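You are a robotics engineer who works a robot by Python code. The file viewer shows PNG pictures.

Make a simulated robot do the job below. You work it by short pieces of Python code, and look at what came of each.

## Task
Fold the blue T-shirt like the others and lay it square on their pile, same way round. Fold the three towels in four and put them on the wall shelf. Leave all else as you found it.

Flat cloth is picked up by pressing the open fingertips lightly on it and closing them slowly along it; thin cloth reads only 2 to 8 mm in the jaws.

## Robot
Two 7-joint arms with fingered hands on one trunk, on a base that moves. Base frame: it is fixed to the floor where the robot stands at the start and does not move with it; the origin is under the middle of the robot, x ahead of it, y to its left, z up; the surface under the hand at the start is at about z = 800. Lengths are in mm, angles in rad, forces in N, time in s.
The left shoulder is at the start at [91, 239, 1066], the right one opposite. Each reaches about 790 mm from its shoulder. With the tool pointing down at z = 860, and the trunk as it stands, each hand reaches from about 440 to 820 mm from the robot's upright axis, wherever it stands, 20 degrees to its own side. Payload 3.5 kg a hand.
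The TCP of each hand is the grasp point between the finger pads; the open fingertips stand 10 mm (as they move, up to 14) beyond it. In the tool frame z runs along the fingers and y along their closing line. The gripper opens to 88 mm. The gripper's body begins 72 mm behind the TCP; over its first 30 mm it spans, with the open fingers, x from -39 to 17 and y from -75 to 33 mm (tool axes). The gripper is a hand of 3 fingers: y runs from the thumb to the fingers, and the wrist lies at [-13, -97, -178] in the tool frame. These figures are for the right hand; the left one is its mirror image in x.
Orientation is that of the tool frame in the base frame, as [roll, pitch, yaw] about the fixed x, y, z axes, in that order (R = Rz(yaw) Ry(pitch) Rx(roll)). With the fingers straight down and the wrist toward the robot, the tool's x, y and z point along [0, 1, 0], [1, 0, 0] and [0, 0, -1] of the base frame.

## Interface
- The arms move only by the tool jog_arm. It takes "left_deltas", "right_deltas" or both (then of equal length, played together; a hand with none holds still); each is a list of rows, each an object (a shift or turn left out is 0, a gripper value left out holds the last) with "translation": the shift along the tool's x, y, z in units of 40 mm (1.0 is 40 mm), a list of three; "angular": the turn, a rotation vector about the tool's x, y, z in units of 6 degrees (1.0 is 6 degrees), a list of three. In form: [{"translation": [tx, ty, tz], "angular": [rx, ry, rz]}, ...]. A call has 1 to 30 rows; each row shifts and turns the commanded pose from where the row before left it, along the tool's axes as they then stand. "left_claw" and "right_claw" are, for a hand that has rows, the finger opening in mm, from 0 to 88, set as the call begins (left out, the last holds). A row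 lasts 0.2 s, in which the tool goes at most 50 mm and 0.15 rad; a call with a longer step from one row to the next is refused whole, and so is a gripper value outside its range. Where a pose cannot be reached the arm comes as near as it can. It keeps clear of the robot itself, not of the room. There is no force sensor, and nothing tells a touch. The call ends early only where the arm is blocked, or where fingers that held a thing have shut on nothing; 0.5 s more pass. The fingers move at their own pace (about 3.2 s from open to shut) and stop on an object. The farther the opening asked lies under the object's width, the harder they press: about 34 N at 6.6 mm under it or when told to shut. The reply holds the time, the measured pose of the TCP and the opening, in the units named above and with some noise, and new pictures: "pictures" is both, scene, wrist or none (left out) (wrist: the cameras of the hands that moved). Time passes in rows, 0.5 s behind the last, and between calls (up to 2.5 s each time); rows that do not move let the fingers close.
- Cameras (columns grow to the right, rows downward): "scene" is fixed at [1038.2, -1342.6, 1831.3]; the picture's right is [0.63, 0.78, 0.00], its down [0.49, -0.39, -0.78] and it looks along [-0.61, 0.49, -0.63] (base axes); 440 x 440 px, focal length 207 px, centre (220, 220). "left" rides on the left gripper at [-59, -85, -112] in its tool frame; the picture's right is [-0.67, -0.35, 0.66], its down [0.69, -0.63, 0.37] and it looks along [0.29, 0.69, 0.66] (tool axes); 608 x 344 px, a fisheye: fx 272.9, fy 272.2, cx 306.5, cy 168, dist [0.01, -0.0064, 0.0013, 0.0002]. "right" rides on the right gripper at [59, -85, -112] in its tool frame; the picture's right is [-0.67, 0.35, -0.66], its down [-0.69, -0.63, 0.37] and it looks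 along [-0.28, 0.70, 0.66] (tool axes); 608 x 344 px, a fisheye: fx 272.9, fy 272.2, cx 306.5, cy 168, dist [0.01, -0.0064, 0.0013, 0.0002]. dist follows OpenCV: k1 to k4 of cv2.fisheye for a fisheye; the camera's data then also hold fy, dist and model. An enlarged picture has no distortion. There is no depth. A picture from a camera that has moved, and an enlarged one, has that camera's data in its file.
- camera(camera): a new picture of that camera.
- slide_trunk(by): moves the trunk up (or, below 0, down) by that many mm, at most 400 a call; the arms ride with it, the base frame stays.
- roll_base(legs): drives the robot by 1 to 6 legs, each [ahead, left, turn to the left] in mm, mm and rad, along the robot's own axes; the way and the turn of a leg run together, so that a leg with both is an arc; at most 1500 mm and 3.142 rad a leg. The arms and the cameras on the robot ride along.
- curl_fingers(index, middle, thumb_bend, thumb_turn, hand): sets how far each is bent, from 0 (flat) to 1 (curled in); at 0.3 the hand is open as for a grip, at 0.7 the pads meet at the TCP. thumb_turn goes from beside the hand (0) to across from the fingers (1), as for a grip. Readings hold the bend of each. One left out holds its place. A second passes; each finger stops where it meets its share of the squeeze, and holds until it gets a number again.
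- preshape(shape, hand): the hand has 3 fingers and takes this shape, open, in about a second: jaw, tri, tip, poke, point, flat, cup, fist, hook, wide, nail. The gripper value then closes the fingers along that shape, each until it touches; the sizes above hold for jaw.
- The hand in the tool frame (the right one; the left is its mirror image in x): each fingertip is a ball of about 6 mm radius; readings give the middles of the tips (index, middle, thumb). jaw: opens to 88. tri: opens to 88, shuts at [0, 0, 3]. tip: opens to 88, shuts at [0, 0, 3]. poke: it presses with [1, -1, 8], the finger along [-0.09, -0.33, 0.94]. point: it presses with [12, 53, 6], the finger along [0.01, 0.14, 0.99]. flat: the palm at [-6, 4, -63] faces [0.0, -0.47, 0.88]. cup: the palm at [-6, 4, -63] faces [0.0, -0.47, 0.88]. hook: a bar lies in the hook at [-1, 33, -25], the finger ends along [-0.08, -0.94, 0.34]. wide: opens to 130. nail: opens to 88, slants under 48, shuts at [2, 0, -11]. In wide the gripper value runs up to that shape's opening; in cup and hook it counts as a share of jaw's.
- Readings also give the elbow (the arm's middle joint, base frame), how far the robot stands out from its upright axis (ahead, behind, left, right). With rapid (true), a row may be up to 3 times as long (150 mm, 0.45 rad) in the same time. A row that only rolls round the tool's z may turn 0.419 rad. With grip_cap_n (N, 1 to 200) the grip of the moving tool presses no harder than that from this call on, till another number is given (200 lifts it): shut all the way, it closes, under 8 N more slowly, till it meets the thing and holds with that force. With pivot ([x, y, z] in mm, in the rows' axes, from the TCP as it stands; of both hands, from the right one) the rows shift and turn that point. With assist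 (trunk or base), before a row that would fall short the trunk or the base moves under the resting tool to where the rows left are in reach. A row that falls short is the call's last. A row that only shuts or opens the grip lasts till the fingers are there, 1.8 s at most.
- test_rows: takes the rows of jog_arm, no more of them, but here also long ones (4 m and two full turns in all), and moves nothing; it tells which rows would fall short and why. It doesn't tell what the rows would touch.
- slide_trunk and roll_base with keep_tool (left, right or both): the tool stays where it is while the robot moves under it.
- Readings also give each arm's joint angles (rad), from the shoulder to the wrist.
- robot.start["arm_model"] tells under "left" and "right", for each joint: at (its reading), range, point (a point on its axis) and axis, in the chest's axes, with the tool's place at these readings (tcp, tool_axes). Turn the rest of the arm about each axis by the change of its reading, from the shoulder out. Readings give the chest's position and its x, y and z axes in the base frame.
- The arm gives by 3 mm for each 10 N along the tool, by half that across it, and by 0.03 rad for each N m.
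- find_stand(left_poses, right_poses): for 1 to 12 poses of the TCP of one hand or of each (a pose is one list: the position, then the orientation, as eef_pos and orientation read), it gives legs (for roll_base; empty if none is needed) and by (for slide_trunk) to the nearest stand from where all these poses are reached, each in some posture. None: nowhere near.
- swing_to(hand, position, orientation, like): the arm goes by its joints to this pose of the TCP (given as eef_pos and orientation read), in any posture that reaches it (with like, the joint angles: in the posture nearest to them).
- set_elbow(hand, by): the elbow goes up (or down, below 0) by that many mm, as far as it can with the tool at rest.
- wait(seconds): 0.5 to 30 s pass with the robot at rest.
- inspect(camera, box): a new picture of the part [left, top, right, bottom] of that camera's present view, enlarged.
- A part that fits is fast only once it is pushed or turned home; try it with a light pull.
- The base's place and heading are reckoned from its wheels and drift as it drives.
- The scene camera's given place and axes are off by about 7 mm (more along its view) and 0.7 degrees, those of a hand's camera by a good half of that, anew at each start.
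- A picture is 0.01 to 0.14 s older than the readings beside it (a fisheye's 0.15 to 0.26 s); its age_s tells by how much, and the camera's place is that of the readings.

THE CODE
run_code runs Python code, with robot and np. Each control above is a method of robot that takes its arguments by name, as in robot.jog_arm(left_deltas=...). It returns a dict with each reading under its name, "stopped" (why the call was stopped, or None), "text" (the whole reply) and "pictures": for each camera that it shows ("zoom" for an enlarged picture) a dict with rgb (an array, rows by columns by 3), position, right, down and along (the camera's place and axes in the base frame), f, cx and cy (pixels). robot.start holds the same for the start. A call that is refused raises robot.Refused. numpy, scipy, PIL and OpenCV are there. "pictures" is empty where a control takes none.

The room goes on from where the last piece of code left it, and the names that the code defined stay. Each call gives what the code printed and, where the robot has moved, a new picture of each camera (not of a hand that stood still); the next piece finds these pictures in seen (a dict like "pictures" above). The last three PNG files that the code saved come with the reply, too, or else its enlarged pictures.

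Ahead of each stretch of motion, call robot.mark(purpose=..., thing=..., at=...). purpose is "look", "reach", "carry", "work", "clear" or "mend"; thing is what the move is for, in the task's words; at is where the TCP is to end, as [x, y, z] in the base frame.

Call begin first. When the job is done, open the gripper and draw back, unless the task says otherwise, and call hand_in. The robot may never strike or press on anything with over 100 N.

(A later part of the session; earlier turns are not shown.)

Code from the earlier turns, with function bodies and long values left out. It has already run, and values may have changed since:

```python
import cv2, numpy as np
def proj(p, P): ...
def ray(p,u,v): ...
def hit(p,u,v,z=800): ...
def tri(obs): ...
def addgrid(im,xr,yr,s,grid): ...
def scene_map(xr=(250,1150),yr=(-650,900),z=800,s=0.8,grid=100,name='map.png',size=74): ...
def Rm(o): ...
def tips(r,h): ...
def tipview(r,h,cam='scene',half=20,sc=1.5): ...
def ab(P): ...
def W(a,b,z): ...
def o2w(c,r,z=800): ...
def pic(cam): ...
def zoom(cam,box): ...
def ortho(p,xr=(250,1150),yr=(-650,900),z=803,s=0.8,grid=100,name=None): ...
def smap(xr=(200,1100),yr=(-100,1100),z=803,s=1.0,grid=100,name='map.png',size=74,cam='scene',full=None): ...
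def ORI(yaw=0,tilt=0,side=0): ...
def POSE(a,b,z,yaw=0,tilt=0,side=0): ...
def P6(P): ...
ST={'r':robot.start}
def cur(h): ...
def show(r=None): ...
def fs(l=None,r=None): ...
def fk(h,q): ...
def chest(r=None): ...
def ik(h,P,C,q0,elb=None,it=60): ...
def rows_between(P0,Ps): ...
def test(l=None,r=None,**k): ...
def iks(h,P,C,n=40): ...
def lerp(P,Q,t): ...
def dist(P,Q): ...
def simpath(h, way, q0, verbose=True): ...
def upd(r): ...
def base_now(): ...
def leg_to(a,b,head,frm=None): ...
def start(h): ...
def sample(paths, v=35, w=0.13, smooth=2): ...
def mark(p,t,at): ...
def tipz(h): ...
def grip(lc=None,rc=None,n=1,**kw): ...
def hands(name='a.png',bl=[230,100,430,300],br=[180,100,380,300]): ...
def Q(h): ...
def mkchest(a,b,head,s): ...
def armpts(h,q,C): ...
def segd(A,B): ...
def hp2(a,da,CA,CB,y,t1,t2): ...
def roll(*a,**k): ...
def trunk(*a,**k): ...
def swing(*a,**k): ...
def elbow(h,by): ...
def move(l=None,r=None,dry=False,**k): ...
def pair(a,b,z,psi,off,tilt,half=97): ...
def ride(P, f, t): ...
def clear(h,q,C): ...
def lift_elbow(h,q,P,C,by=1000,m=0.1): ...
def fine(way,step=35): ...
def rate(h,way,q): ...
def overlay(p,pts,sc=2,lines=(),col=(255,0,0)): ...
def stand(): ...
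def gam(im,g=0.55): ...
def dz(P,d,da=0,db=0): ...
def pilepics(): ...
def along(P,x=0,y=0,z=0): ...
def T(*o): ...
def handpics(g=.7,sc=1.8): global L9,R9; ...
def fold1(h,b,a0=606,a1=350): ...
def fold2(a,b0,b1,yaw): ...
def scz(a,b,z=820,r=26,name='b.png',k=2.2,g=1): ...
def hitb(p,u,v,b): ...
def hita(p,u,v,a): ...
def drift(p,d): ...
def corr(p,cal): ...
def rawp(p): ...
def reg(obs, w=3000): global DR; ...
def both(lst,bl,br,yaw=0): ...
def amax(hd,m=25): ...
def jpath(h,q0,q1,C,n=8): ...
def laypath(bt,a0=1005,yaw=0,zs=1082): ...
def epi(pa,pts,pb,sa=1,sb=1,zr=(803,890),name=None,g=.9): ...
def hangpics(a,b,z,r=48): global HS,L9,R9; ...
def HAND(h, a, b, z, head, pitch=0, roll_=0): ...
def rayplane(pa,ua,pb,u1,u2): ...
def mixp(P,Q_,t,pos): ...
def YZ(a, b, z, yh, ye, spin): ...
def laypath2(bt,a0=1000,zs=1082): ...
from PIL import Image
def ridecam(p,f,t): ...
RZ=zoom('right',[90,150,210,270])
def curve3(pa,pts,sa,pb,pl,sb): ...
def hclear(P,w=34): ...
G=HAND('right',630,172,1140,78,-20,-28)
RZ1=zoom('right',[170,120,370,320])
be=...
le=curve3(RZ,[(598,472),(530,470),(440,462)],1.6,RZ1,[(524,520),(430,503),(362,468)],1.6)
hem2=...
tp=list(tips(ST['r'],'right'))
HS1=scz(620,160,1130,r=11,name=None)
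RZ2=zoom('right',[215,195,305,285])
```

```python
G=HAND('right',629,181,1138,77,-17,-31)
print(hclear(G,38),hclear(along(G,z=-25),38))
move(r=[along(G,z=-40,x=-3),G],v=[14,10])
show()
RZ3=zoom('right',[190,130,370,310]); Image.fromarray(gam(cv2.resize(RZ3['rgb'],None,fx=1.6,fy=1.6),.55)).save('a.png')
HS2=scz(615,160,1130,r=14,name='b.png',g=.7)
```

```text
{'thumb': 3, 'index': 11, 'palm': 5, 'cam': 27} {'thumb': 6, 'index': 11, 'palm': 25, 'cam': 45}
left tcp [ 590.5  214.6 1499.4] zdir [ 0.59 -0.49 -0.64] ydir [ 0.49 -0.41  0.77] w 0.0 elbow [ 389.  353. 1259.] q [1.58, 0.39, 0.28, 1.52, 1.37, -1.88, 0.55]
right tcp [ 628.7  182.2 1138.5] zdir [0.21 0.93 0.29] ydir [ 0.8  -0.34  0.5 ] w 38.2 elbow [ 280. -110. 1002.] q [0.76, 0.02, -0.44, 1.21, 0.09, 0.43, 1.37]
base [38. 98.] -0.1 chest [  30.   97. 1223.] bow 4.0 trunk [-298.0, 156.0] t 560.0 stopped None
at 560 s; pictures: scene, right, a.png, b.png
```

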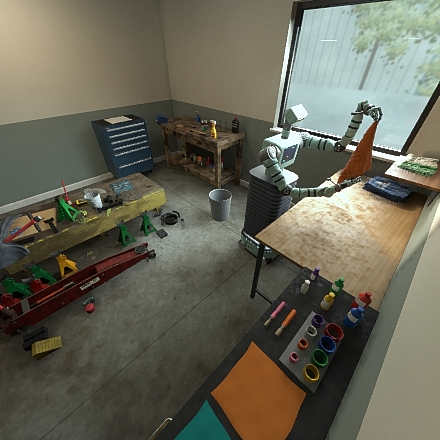

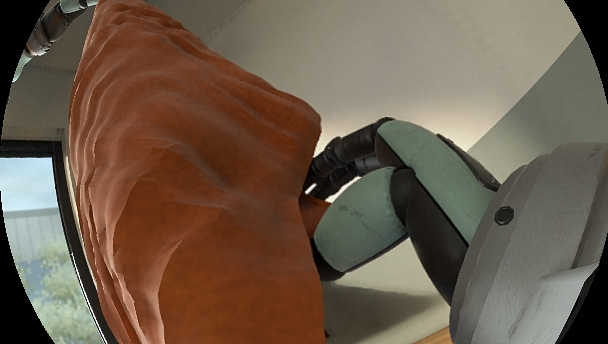

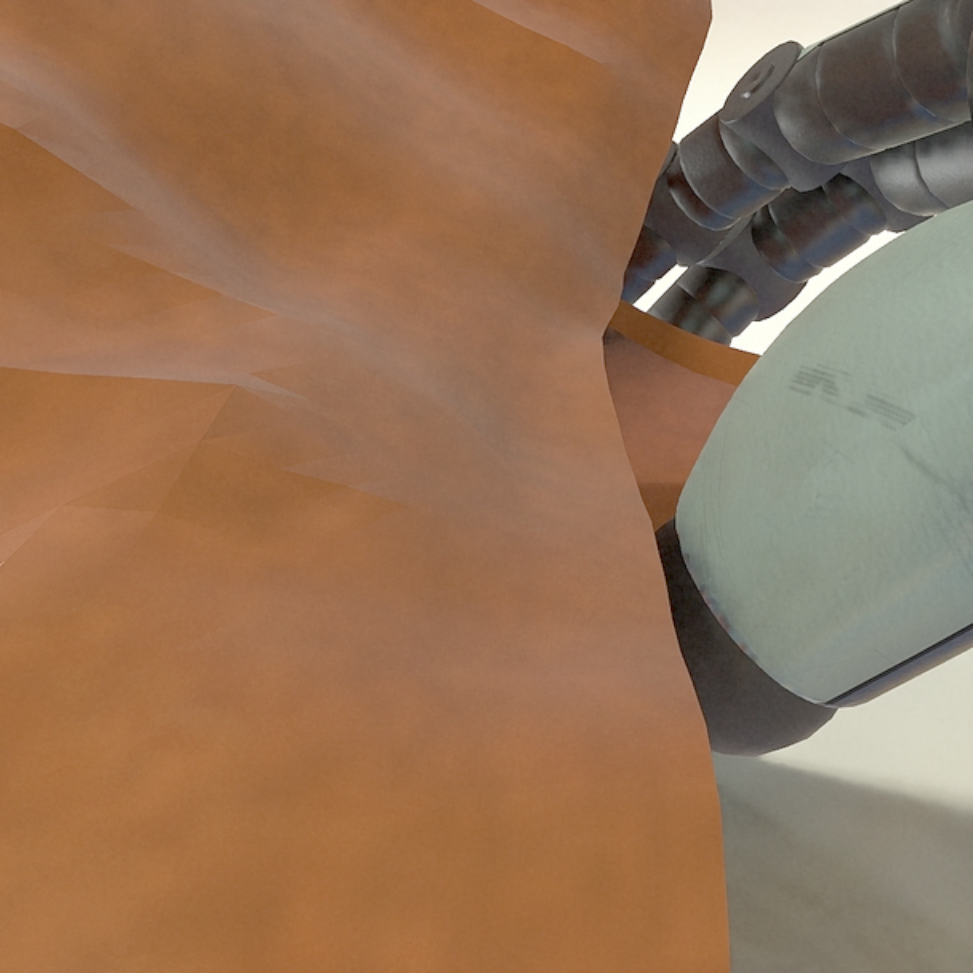

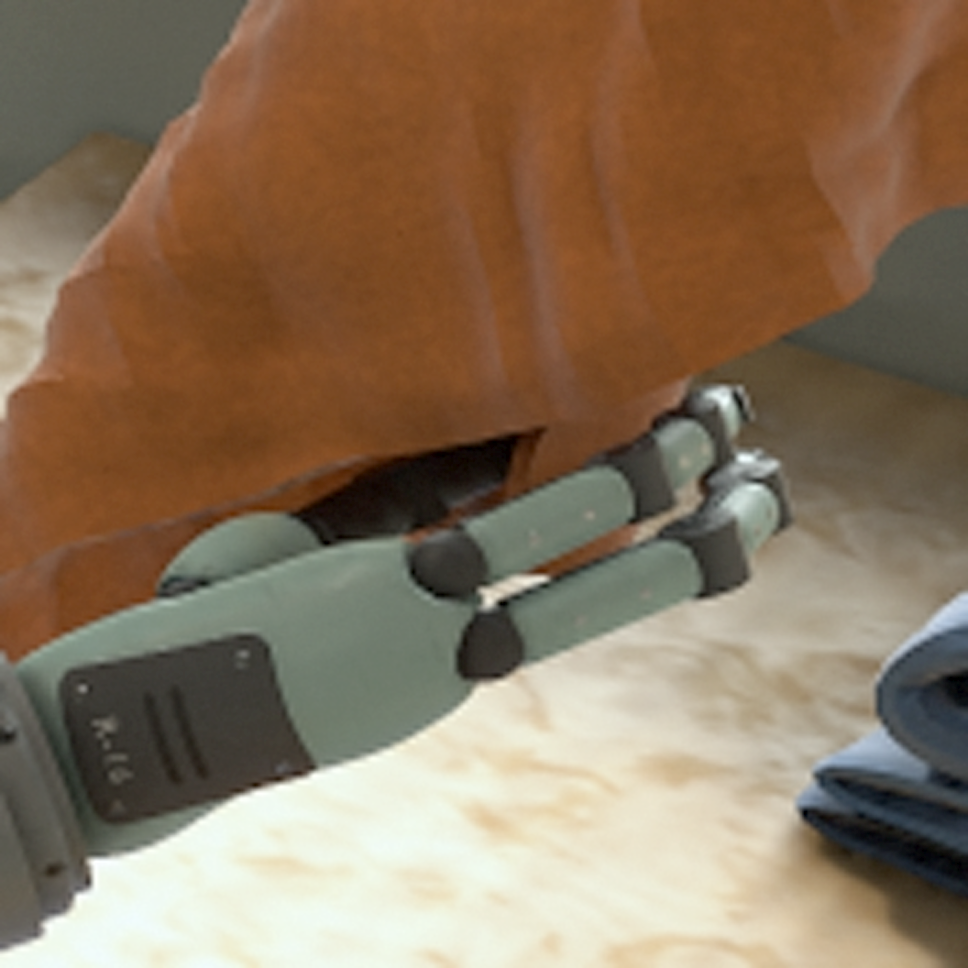

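```python
grip(rc=0,n=1,grip_cap_n=15); 
lw=[POSE(572,232,1474,-80,47),POSE(548,275,1405,-100,43),POSE(540,315,1315,-100,38),POSE(545,320,1260,-90,35)]
rw=[HAND('right',660,142,1138,76,-10,-28),HAND('right',680,70,1150,78,8,-25),HAND('right',670,8,1205,80,28,-22),HAND('right',645,-18,1275,80,45,-25)]
print([round(dist(a,b)[0]) for a,b in zip(lw,rw)],round(dist(start('left'),start('right'))[0]))
simpath('left',[(start('left'),chest())]+[(P,chest()) for P in lw],Q('left'))
simpath('right',[(start('right'),chest())]+[(P,chest()) for P in rw],Q('right'))
move(lw,rw,dry=True,v=22,w=.12); show()
RZ3=zoom('right',[190,130,370,310]); Image.fromarray(gam(cv2.resize(RZ3['rgb'],None,fx=1.6,fy=1.6),.55)).save('a.png')
HS2=scz(615,160,1130,r=14,name='b.png',g=.7)
```

```text
[359, 353, 351, 353] 366
  left [ 590.  214. 1500.] q [ 1.58  0.38  0.29  1.5   1.37 -1.87  0.54] elb [ 389.  352. 1258.] margin 0.79 err 0.1
  left [ 572.  232. 1474.] q [ 1.69  0.48  0.43  0.93  2.16 -2.19  0.2 ] elb [ 382.  374. 1298.] margin 0.68 err 0.1
  left [ 548.  275. 1405.] q [ 1.63  0.56  0.37  0.72  2.83 -2.71  0.38] elb [ 379.  399. 1287.] margin 0.03 err 3.1
  left [ 540.  315. 1315.] q [ 1.28  0.73  0.04  0.98  2.83 -2.29 -0.04] elb [ 371.  431. 1199.] margin 0.03 err 36.4
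  left [ 545.  320. 1260.] q [ 1.15  0.6   0.29  1.22  2.74 -2.51  0.23] elb [ 353.  453. 1155.] margin 0.03 err 6.0
  right [ 629.  181. 1138.] q [ 0.76  0.02 -0.44  1.18  0.09  0.44  1.37] elb [ 282. -109. 1003.] margin 0.42 err 0.1
  right [ 660.  142. 1138.] q [ 0.82  0.19 -0.49  1.22  0.16  0.29  1.53] elb [ 302. -153. 1020.] margin 0.51 err 0.0
  right [ 680.   70. 1150.] q [ 1.02  0.66 -0.82  1.37  0.34  0.07  1.87] elb [ 332. -265. 1108.] margin 0.74 err 0.1
  right [ 670.    8. 1205.] q [ 1.65  1.08 -1.59  1.5   0.57  0.1   2.16] elb [ 324. -317. 1298.] margin 0.85 err 0.4
  right [ 645.  -18. 1275.] q [ 2.34  1.04 -2.34  1.51  0.45  0.33  2.41] elb [ 279. -270. 1438.] margin 0.22 err 0.2
18 rows: left hand would fall short: row 11, 12, 13, 14 (row 11: joint 5 at its end (1 is at the shoulder); short by 22.0 mm and 0.017 rad; another posture of the arm reaches the last pose; with assist the robot looks for a place from which the rows are in reach)
left tcp [ 590.5  214.5 1499.4] zdir [ 0.59 -0.49 -0.64] ydir [ 0.49 -0.41  0.77] w 0.0 elbow [ 389.  353. 1259.] q [1.58, 0.39, 0.28, 1.52, 1.37, -1.88, 0.55]
right tcp [ 629.   181.6 1137.7] zdir [0.22 0.93 0.29] ydir [ 0.8  -0.34  0.49] w 0.0 elbow [ 280. -110. 1002.] q [0.75, 0.03, -0.44, 1.21, 0.09, 0.43, 1.37]
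base [38. 98.] -0.1 chest [  30.   97. 1223.] bow 4.0 trunk [-298.0, 156.0] t 562.4 stopped None
at 563 s; pictures: scene, right, a.png, b.png
```

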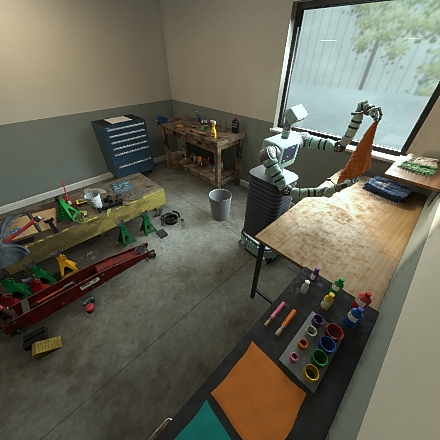

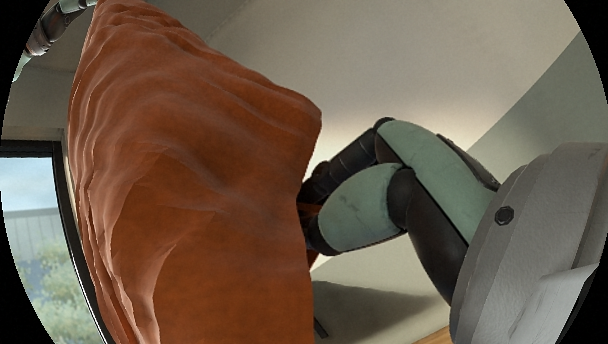

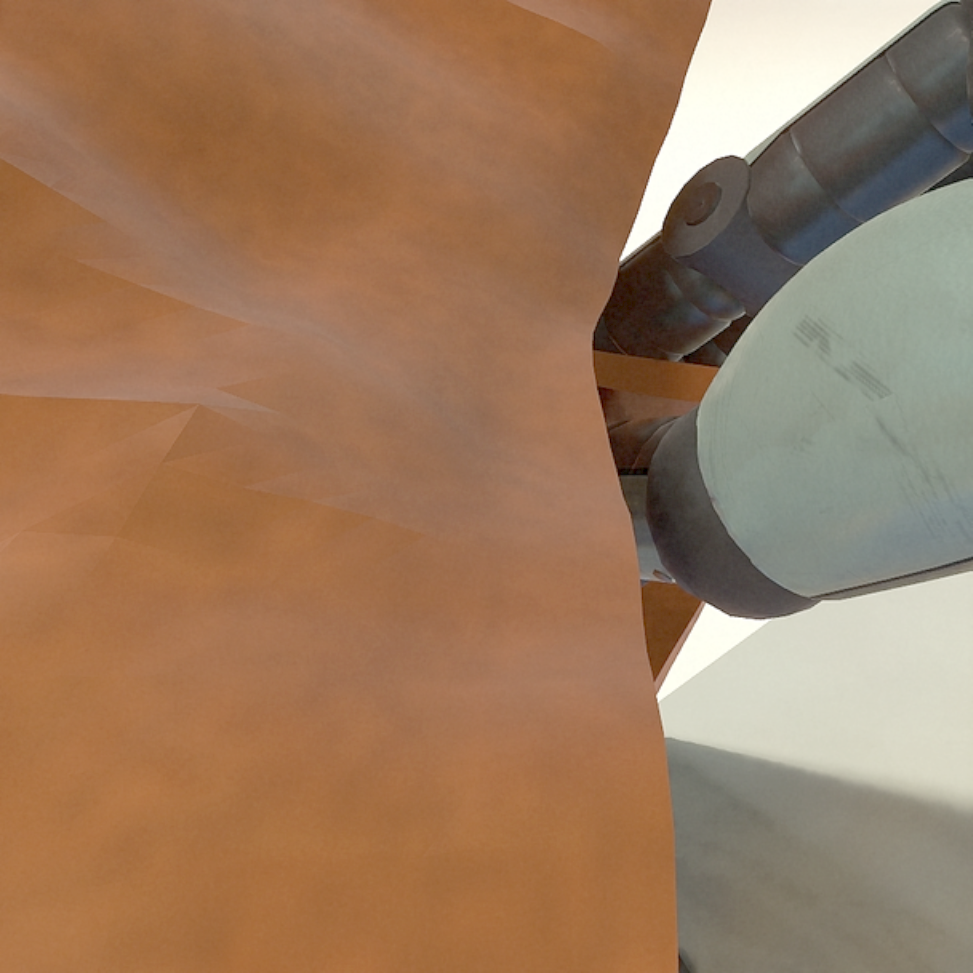

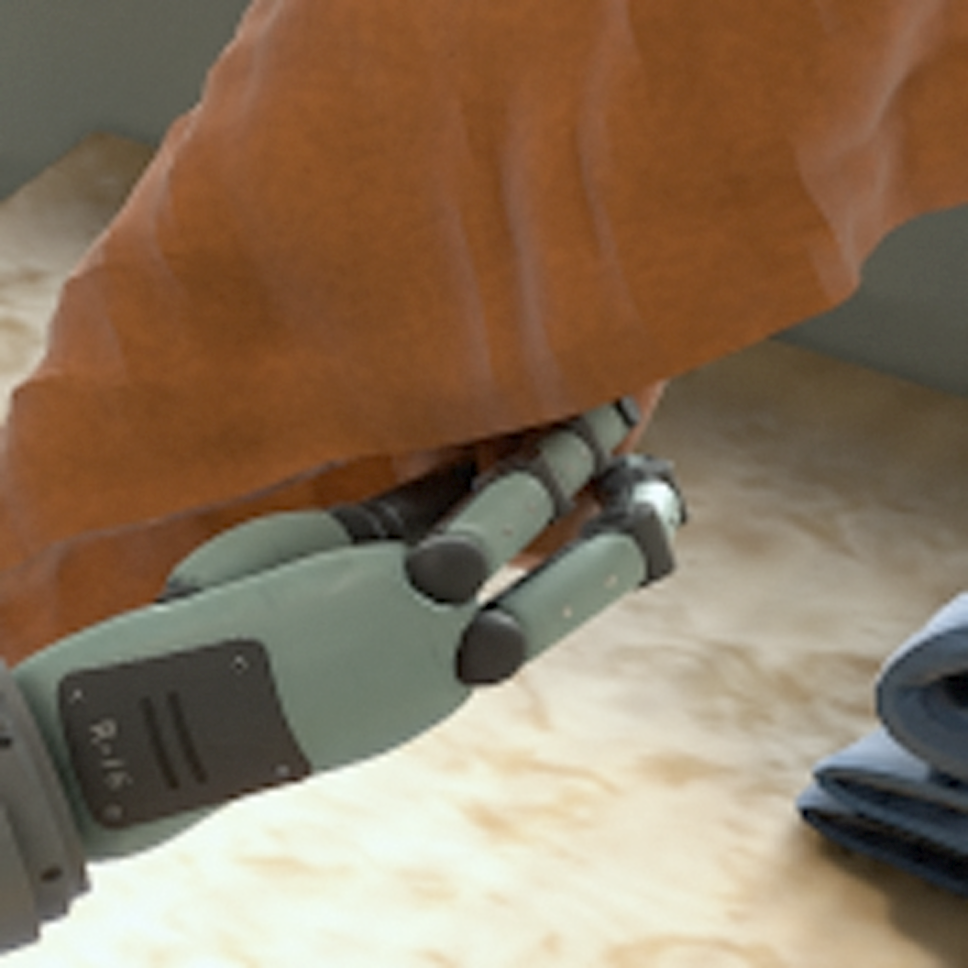

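```python
R0_=start('right'); Rend=POSE(650,-10,1245,8,32,28)
lw=[POSE(565,228,1474,-68,47),POSE(535,258,1405,-80,43),POSE(520,290,1320,-80,38),POSE(530,320,1255,-55,33)]
rw=[mixp(R0_,Rend,.1,(664,144,1138)),mixp(R0_,Rend,.35,(692,80,1146)),mixp(R0_,Rend,.68,(685,15,1185)),Rend]
print([round(dist(a,b)[0]) for a,b in zip(lw,rw)],round(dist(start('left'),start('right'))[0]))
simpath('left',[(start('left'),chest())]+[(P,chest()) for P in lw],Q('left'))
simpath('right',[(start('right'),chest())]+[(P,chest()) for P in rw],Q('right'))
move(lw,rw,dry=True,v=22,w=.12)
```

```text
[360, 351, 348, 351] 366
  left [ 590.  214. 1500.] q [ 1.58  0.38  0.29  1.5   1.37 -1.87  0.54] elb [ 389.  352. 1258.] margin 0.79 err 0.1
  left [ 565.  228. 1474.] q [ 1.59  0.45  0.4   1.24  1.96 -2.07  0.35] elb [ 387.  373. 1265.] margin 0.80 err 0.0
  left [ 535.  258. 1405.] q [ 1.41  0.51  0.38  1.31  2.37 -2.25  0.39] elb [ 380.  406. 1218.] margin 0.50 err 0.0
  left [ 520.  290. 1320.] q [ 1.17  0.54  0.37  1.5   2.5  -2.32  0.4 ] elb [ 359.  437. 1153.] margin 0.37 err 0.0
  left [ 530.  320. 1255.] q [ 0.95  0.48  0.45  1.85  2.09 -2.27  0.52] elb [ 330.  440. 1087.] margin 0.47 err 0.0
  right [ 629.  181. 1138.] q [ 0.76  0.02 -0.44  1.18  0.09  0.44  1.37] elb [ 282. -109. 1003.] margin 0.42 err 0.1
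  right [ 664.  144. 1138.] q [ 0.84  0.17 -0.48  1.15  0.11  0.38  1.47] elb [ 306. -146. 1024.] margin 0.50 err 0.0
  right [ 692.   80. 1146.] q [ 0.94  0.49 -0.64  1.28  0.17  0.13  1.66] elb [ 327. -228. 1072.] margin 0.67 err 0.0
  right [ 685.   15. 1185.] q [ 1.23  0.95 -1.04  1.54  0.41 -0.18  1.85] elb [ 328. -318. 1197.] margin 0.97 err 0.1
  right [ 650.  -10. 1245.] q [ 1.87  1.19 -1.63  1.74  0.91 -0.4   1.71] elb [ 297. -325. 1351.] margin 0.78 err 0.1
16 rows: every row is in reach
at 563 s; pictures: scene
```

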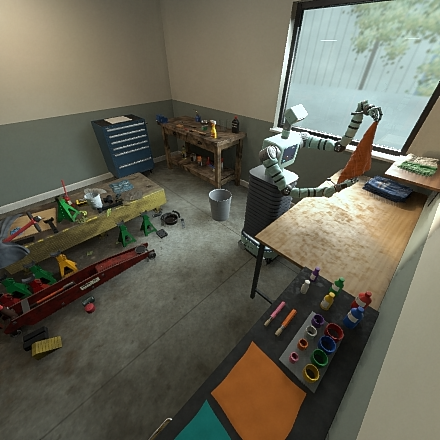

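```python
mark('work','orange towel',Rend)
move(lw,rw,v=22,w=.12,hold=2)
show()
hangpics(590,150,1150,r=44)
```

```text
left tcp [ 530.9  319.2 1253.7] zdir [ 0.31 -0.44 -0.84] ydir [ 0.48 -0.69  0.54] w 0.0 elbow [ 329.  443. 1087.] q [0.95, 0.48, 0.44, 1.86, 2.09, -2.26, 0.53]
right tcp [ 649.7  -10.  1245.1] zdir [ 0.4   0.53 -0.75] ydir [0.84 0.12 0.53] w 0.0 elbow [ 294. -326. 1354.] q [1.88, 1.2, -1.64, 1.75, 0.92, -0.41, 1.71]
base [38. 98.] -0.1 chest [  30.   96. 1222.] bow 4.0 trunk [-298.0, 156.0] t 567.3 stopped None
at 568 s; pictures: scene, right, left, b.png, c.png
```

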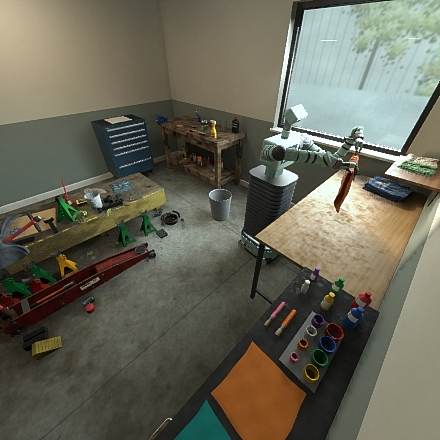

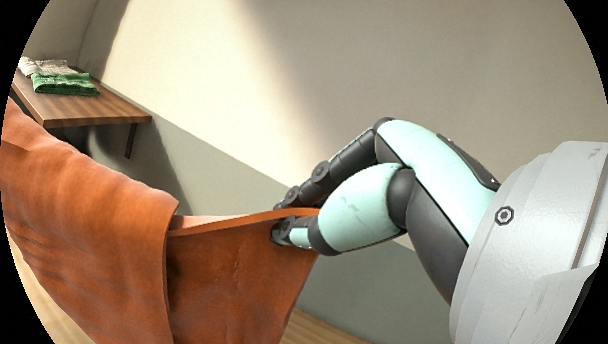

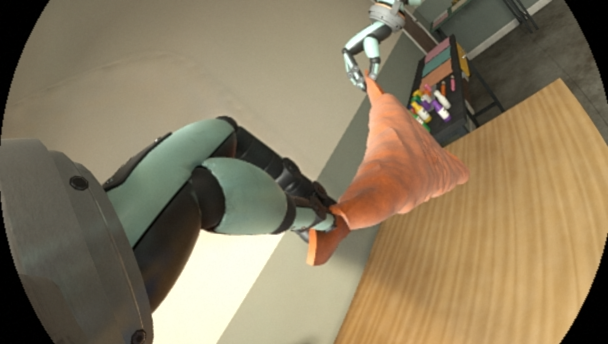

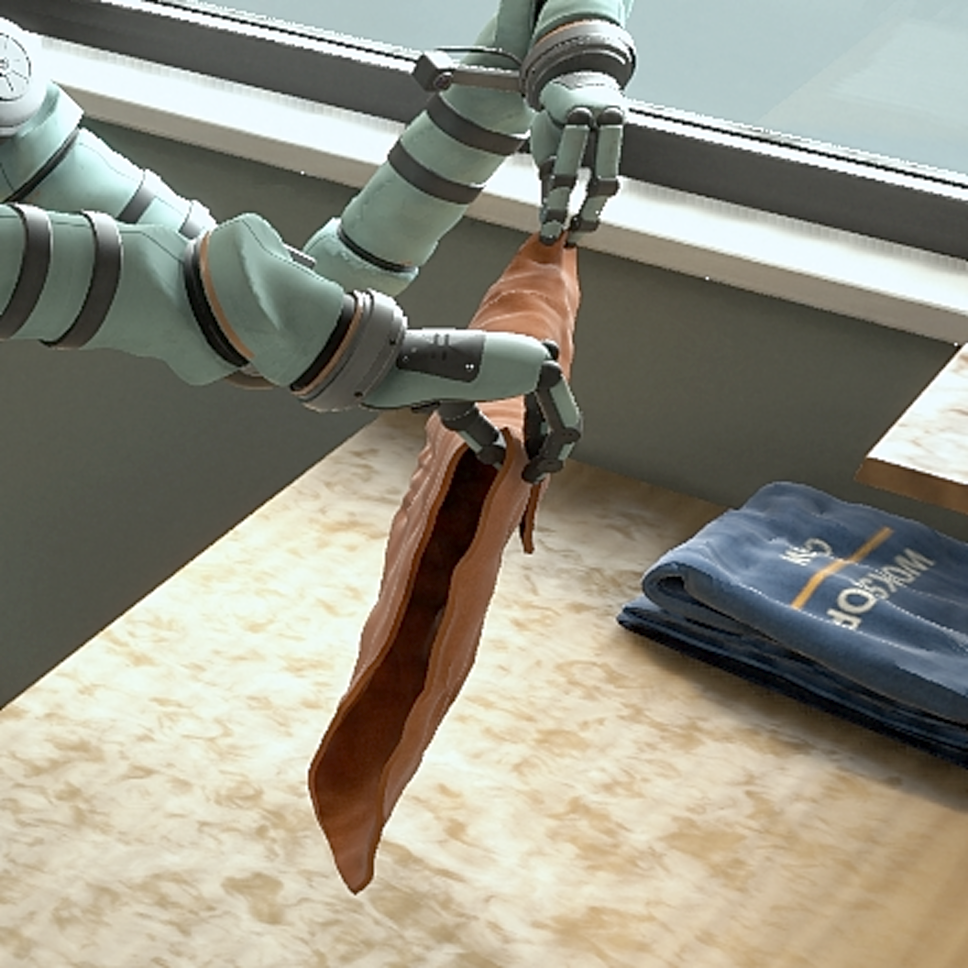

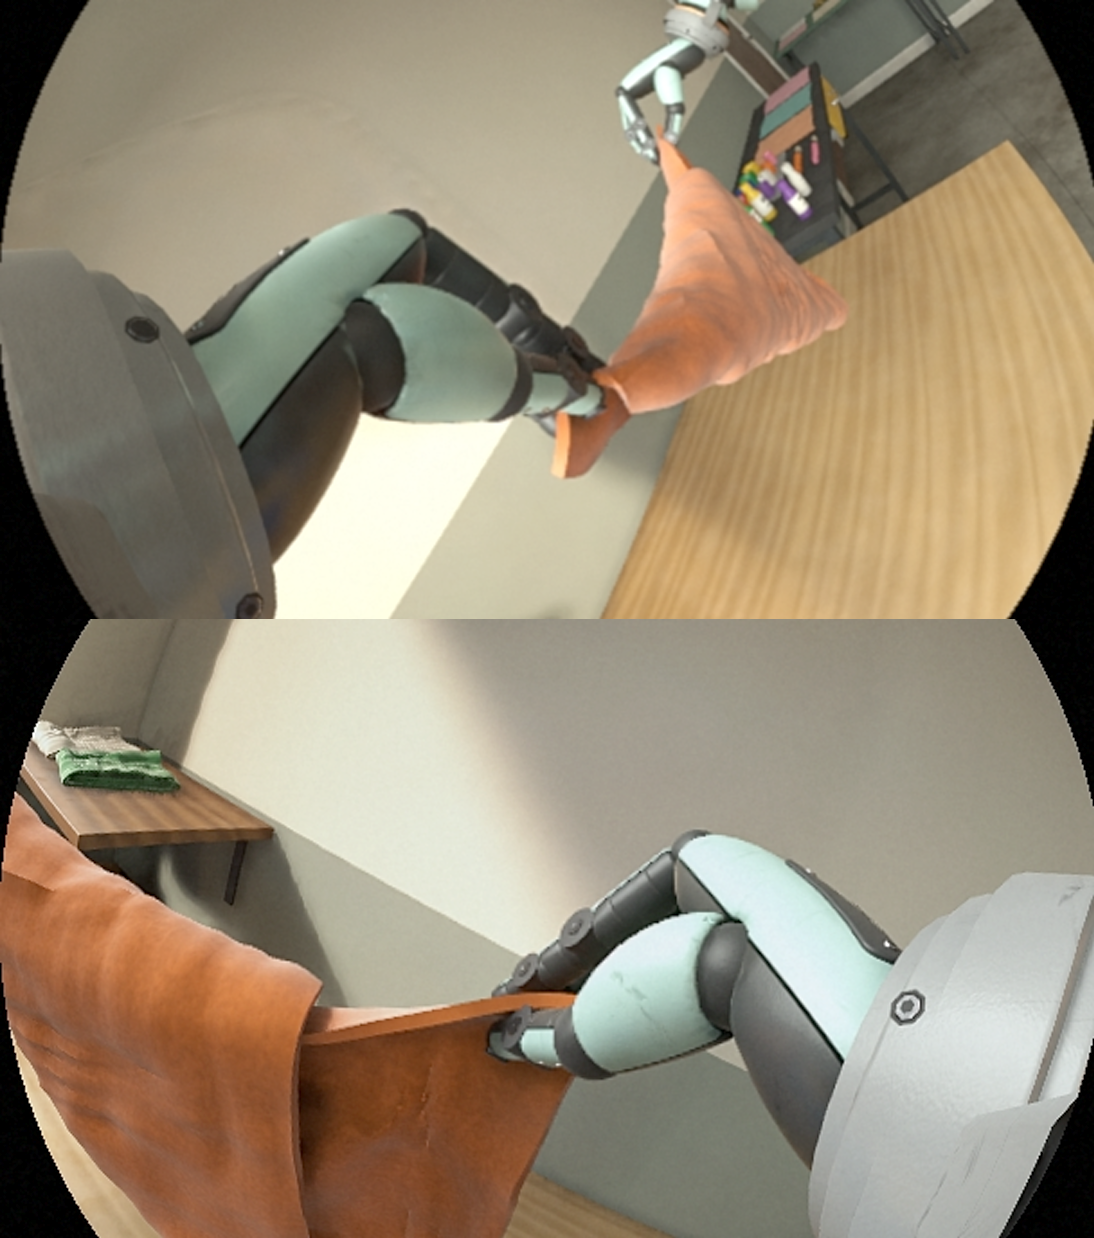

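```python
L0_=start('left'); R0_=start('right')
RH=POSE(590,-10,1480,-28,50); LP=HAND('left',525,225,1090,-52,8)
lw=[mixp(L0_,LP,.3,(528,290,1195)),mixp(L0_,LP,.65,(530,235,1160)),mixp(L0_,LP,.85,(535,185,1150))]
rw=[mixp(R0_,RH,.35,(630,-20,1335)),mixp(R0_,RH,.7,(605,-15,1400)),mixp(R0_,RH,.9,(595,-10,1440))]
print([round(dist(a,b)[0]) for a,b in zip(lw,rw)])
simpath('left',[(start('left'),chest())]+[(P,chest()) for P in lw+[LP]],Q('left'))
simpath('right',[(start('right'),chest())]+[(P,chest()) for P in rw+[RH]],Q('right'))
if move(lw+[LP],rw+[RH],dry=True,v=22,w=.12):
    mark('work','orange towel',rw[-1])
    move(lw,rw,v=22,w=.12,hold=1)
    show(); hangpics(570,80,1200,r=44)
```

```text
[355, 355, 355]
  left [ 530.  320. 1255.] q [ 0.95  0.48  0.45  1.84  2.09 -2.26  0.52] elb [ 329.  441. 1087.] margin 0.60 err 0.0
  left [ 528.  290. 1195.] q [ 0.74  0.14  0.55  2.08  1.71 -2.07  0.68] elb [ 286.  362. 1004.] margin 0.44 err 0.0
  left [ 530.  235. 1160.] q [ 0.6  -0.36  0.53  2.27  1.13 -1.8   0.81] elb [222. 225. 980.] margin 0.04 err 0.0
  left [ 535.  185. 1150.] q [ 0.37 -0.37  0.13  2.29  0.65 -1.38  1.13] elb [169. 222. 958.] margin 0.03 err 0.0
  left [ 525.  225. 1090.] q [ 0.15 -0.37  0.13  2.29  0.62 -1.17  1.21] elb [114. 228. 941.] margin 0.03 err 0.1
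  right [ 650.  -10. 1245.] q [ 1.87  1.19 -1.64  1.74  0.92 -0.4   1.71] elb [ 298. -326. 1351.] margin 0.78 err 0.1
  right [ 630.  -20. 1335.] q [ 2.13  1.16 -1.64  1.83  1.12 -1.03  1.94] elb [ 280. -303. 1407.] margin 0.68 err 0.0
  right [ 605.  -15. 1400.] q [ 2.37  0.98 -1.71  1.77  1.38 -1.59  2.16] elb [ 274. -244. 1458.] margin 0.60 err 0.0
  right [ 595.  -10. 1440.] q [ 2.47  0.84 -1.76  1.63  1.53 -1.84  2.23] elb [ 269. -198. 1481.] margin 0.49 err 0.0
  right [ 590.  -10. 1480.] q [ 2.53  0.77 -1.77  1.49  1.6  -1.93  2.18] elb [ 262. -173. 1492.] margin 0.44 err 0.0
16 rows: every row is in reach
left tcp [ 535.   184.6 1149.2] zdir [ 0.52 -0.82 -0.24] ydir [0.86 0.48 0.19] w 0.0 elbow [176. 294. 941.] q [0.35, -0.11, -0.01, 2.29, 0.61, -1.3, 1.4]
right tcp [ 594.3  -10.2 1440. ] zdir [ 0.69 -0.27 -0.67] ydir [ 0.61 -0.28  0.74] w 0.0 elbow [ 264. -197. 1486.] q [2.49, 0.84, -1.78, 1.64, 1.54, -1.83, 2.23]
base [38. 98.] -0.1 chest [  29.   96. 1223.] bow 3.9 trunk [-298.0, 156.0] t 572.4 stopped None
at 573 s; pictures: scene, right, left, b.png, c.png
```

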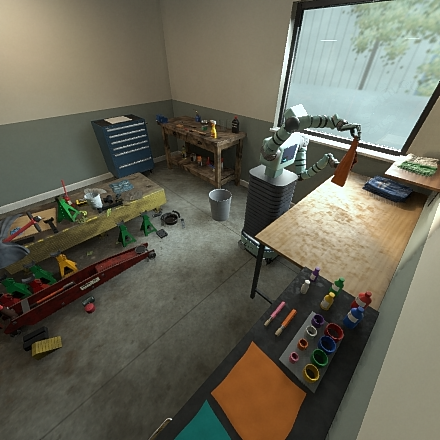

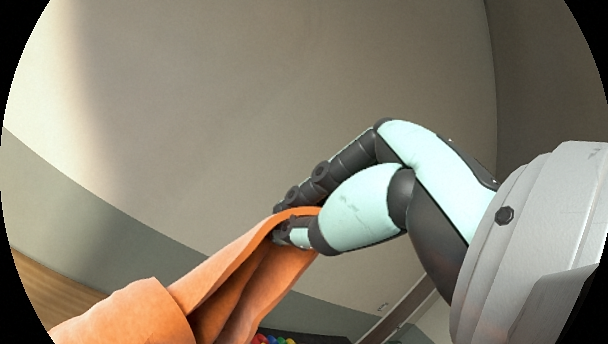

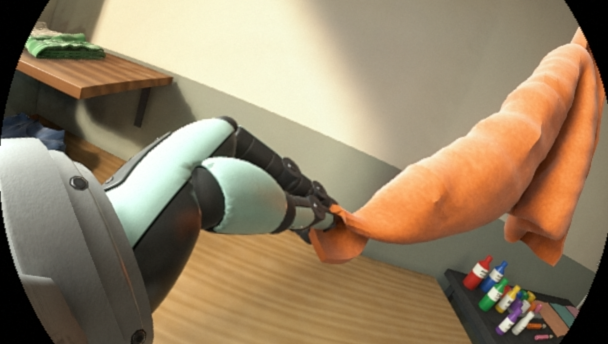

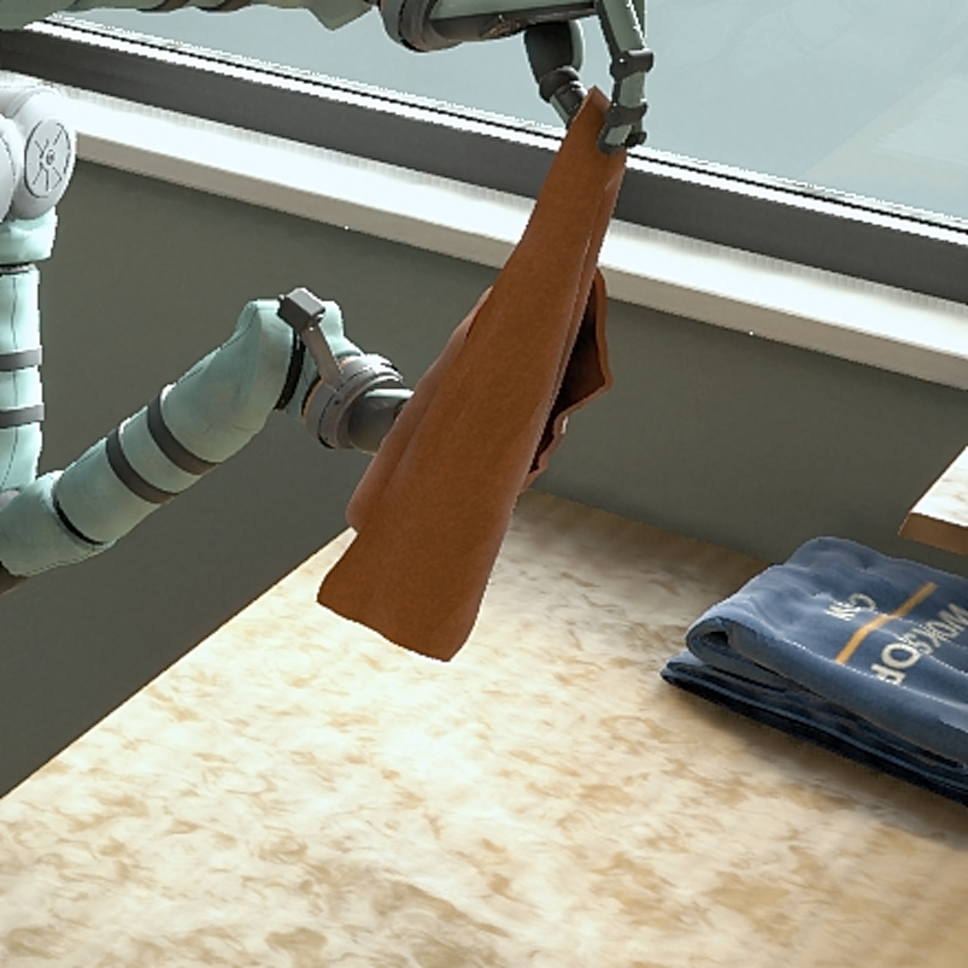

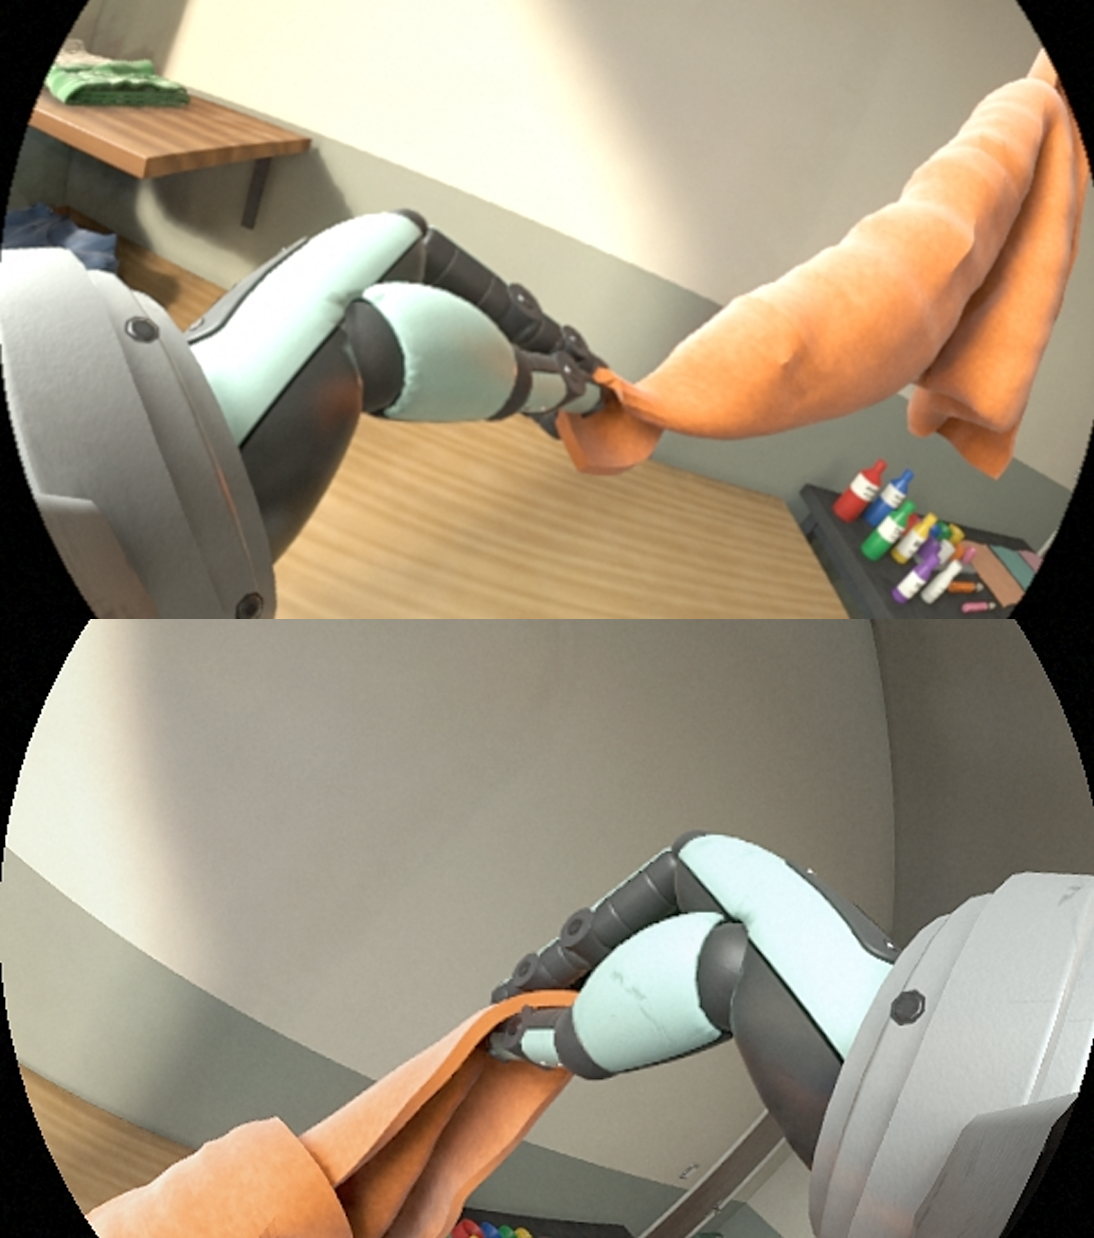

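```python
mark('clear','orange towel',LP)
move([start('left'),LP],[start('right'),RH],v=[1,14],w=.08,lc=44,hold=0) if False else None
Lr=along(start('left'),z=-2)
move([Lr,LP],[dz(start('right'),2),RH],v=[.7,14],w=.08,lc=44,hold=2)
show(); hangpics(590,0,1230,r=48)
```

```text
left tcp [ 524.9  224.9 1089.5] zdir [ 0.61 -0.78 -0.14] ydir [ 0.79  0.62 -0.  ] w 44.5 elbow [118. 353. 923.] q [0.14, 0.08, -0.12, 2.3, 0.42, -1.03, 1.74]
right tcp [ 589.3   -9.7 1480.1] zdir [ 0.67 -0.36 -0.64] ydir [ 0.57 -0.3   0.77] w 0.0 elbow [ 258. -173. 1496.] q [2.55, 0.77, -1.78, 1.5, 1.61, -1.92, 2.18]
base [38. 98.] -0.1 chest [  28.   96. 1223.] bow 3.9 trunk [-298.0, 156.0] t 576.4 stopped None
at 577 s; pictures: scene, right, left, b.png, c.png
```

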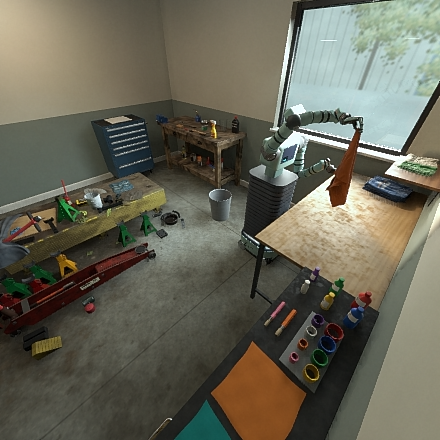

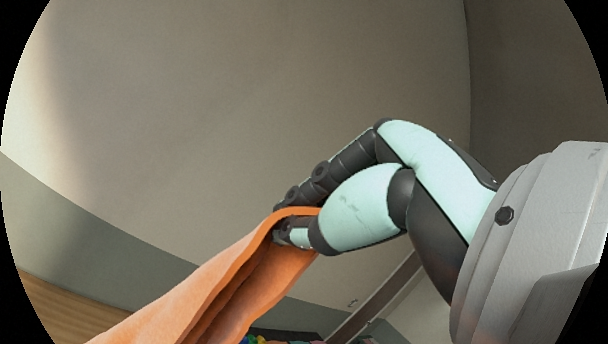

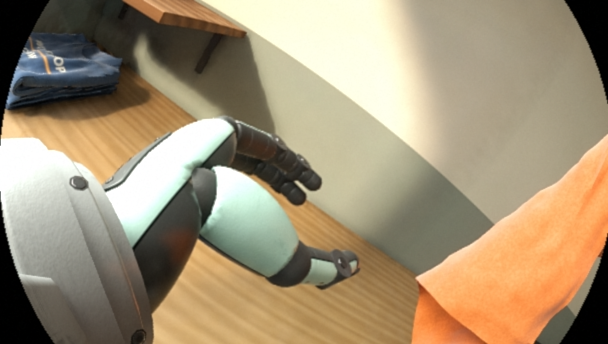

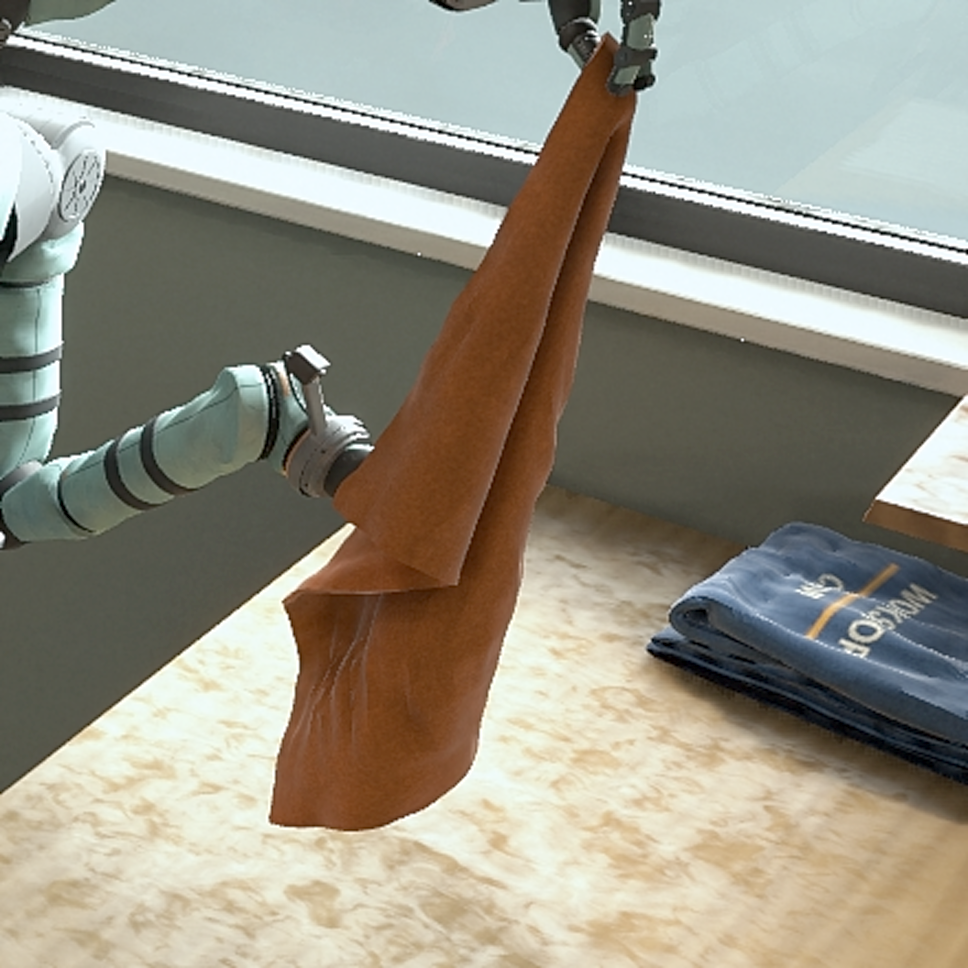

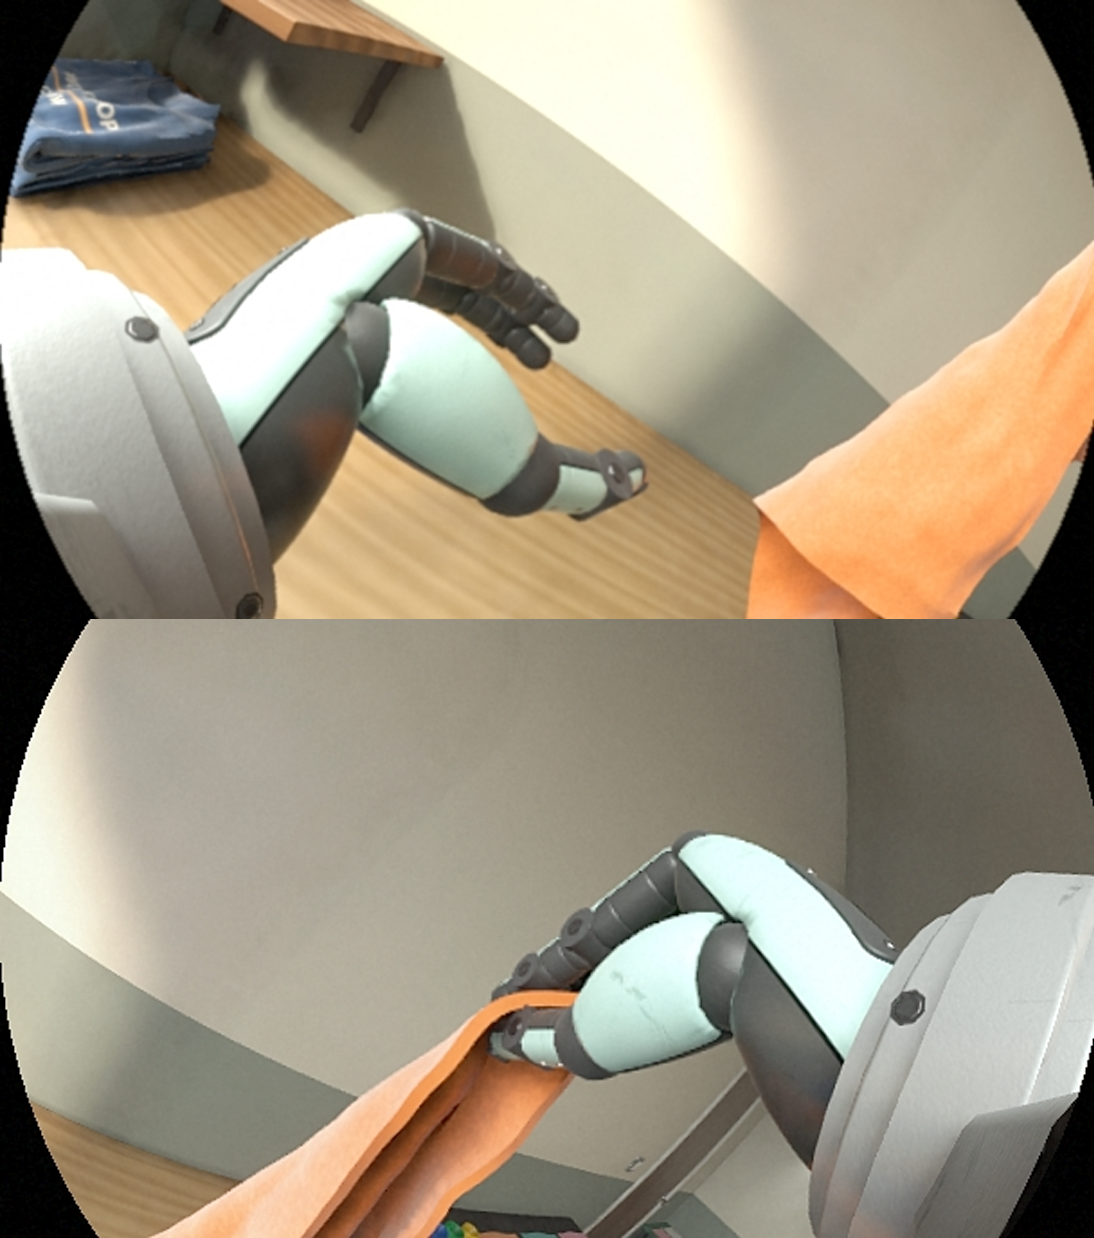

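```python
upd(robot.wait(seconds=3))
hangpics(590,0,1150,r=34)
LZ=zoom('left',[380,130,600,344]); Image.fromarray(gam(cv2.resize(LZ['rgb'],None,fx=1.6,fy=1.6),1.5)).save('a.png')
```

```text
at 585 s; pictures: scene, b.png, c.png, a.png
```

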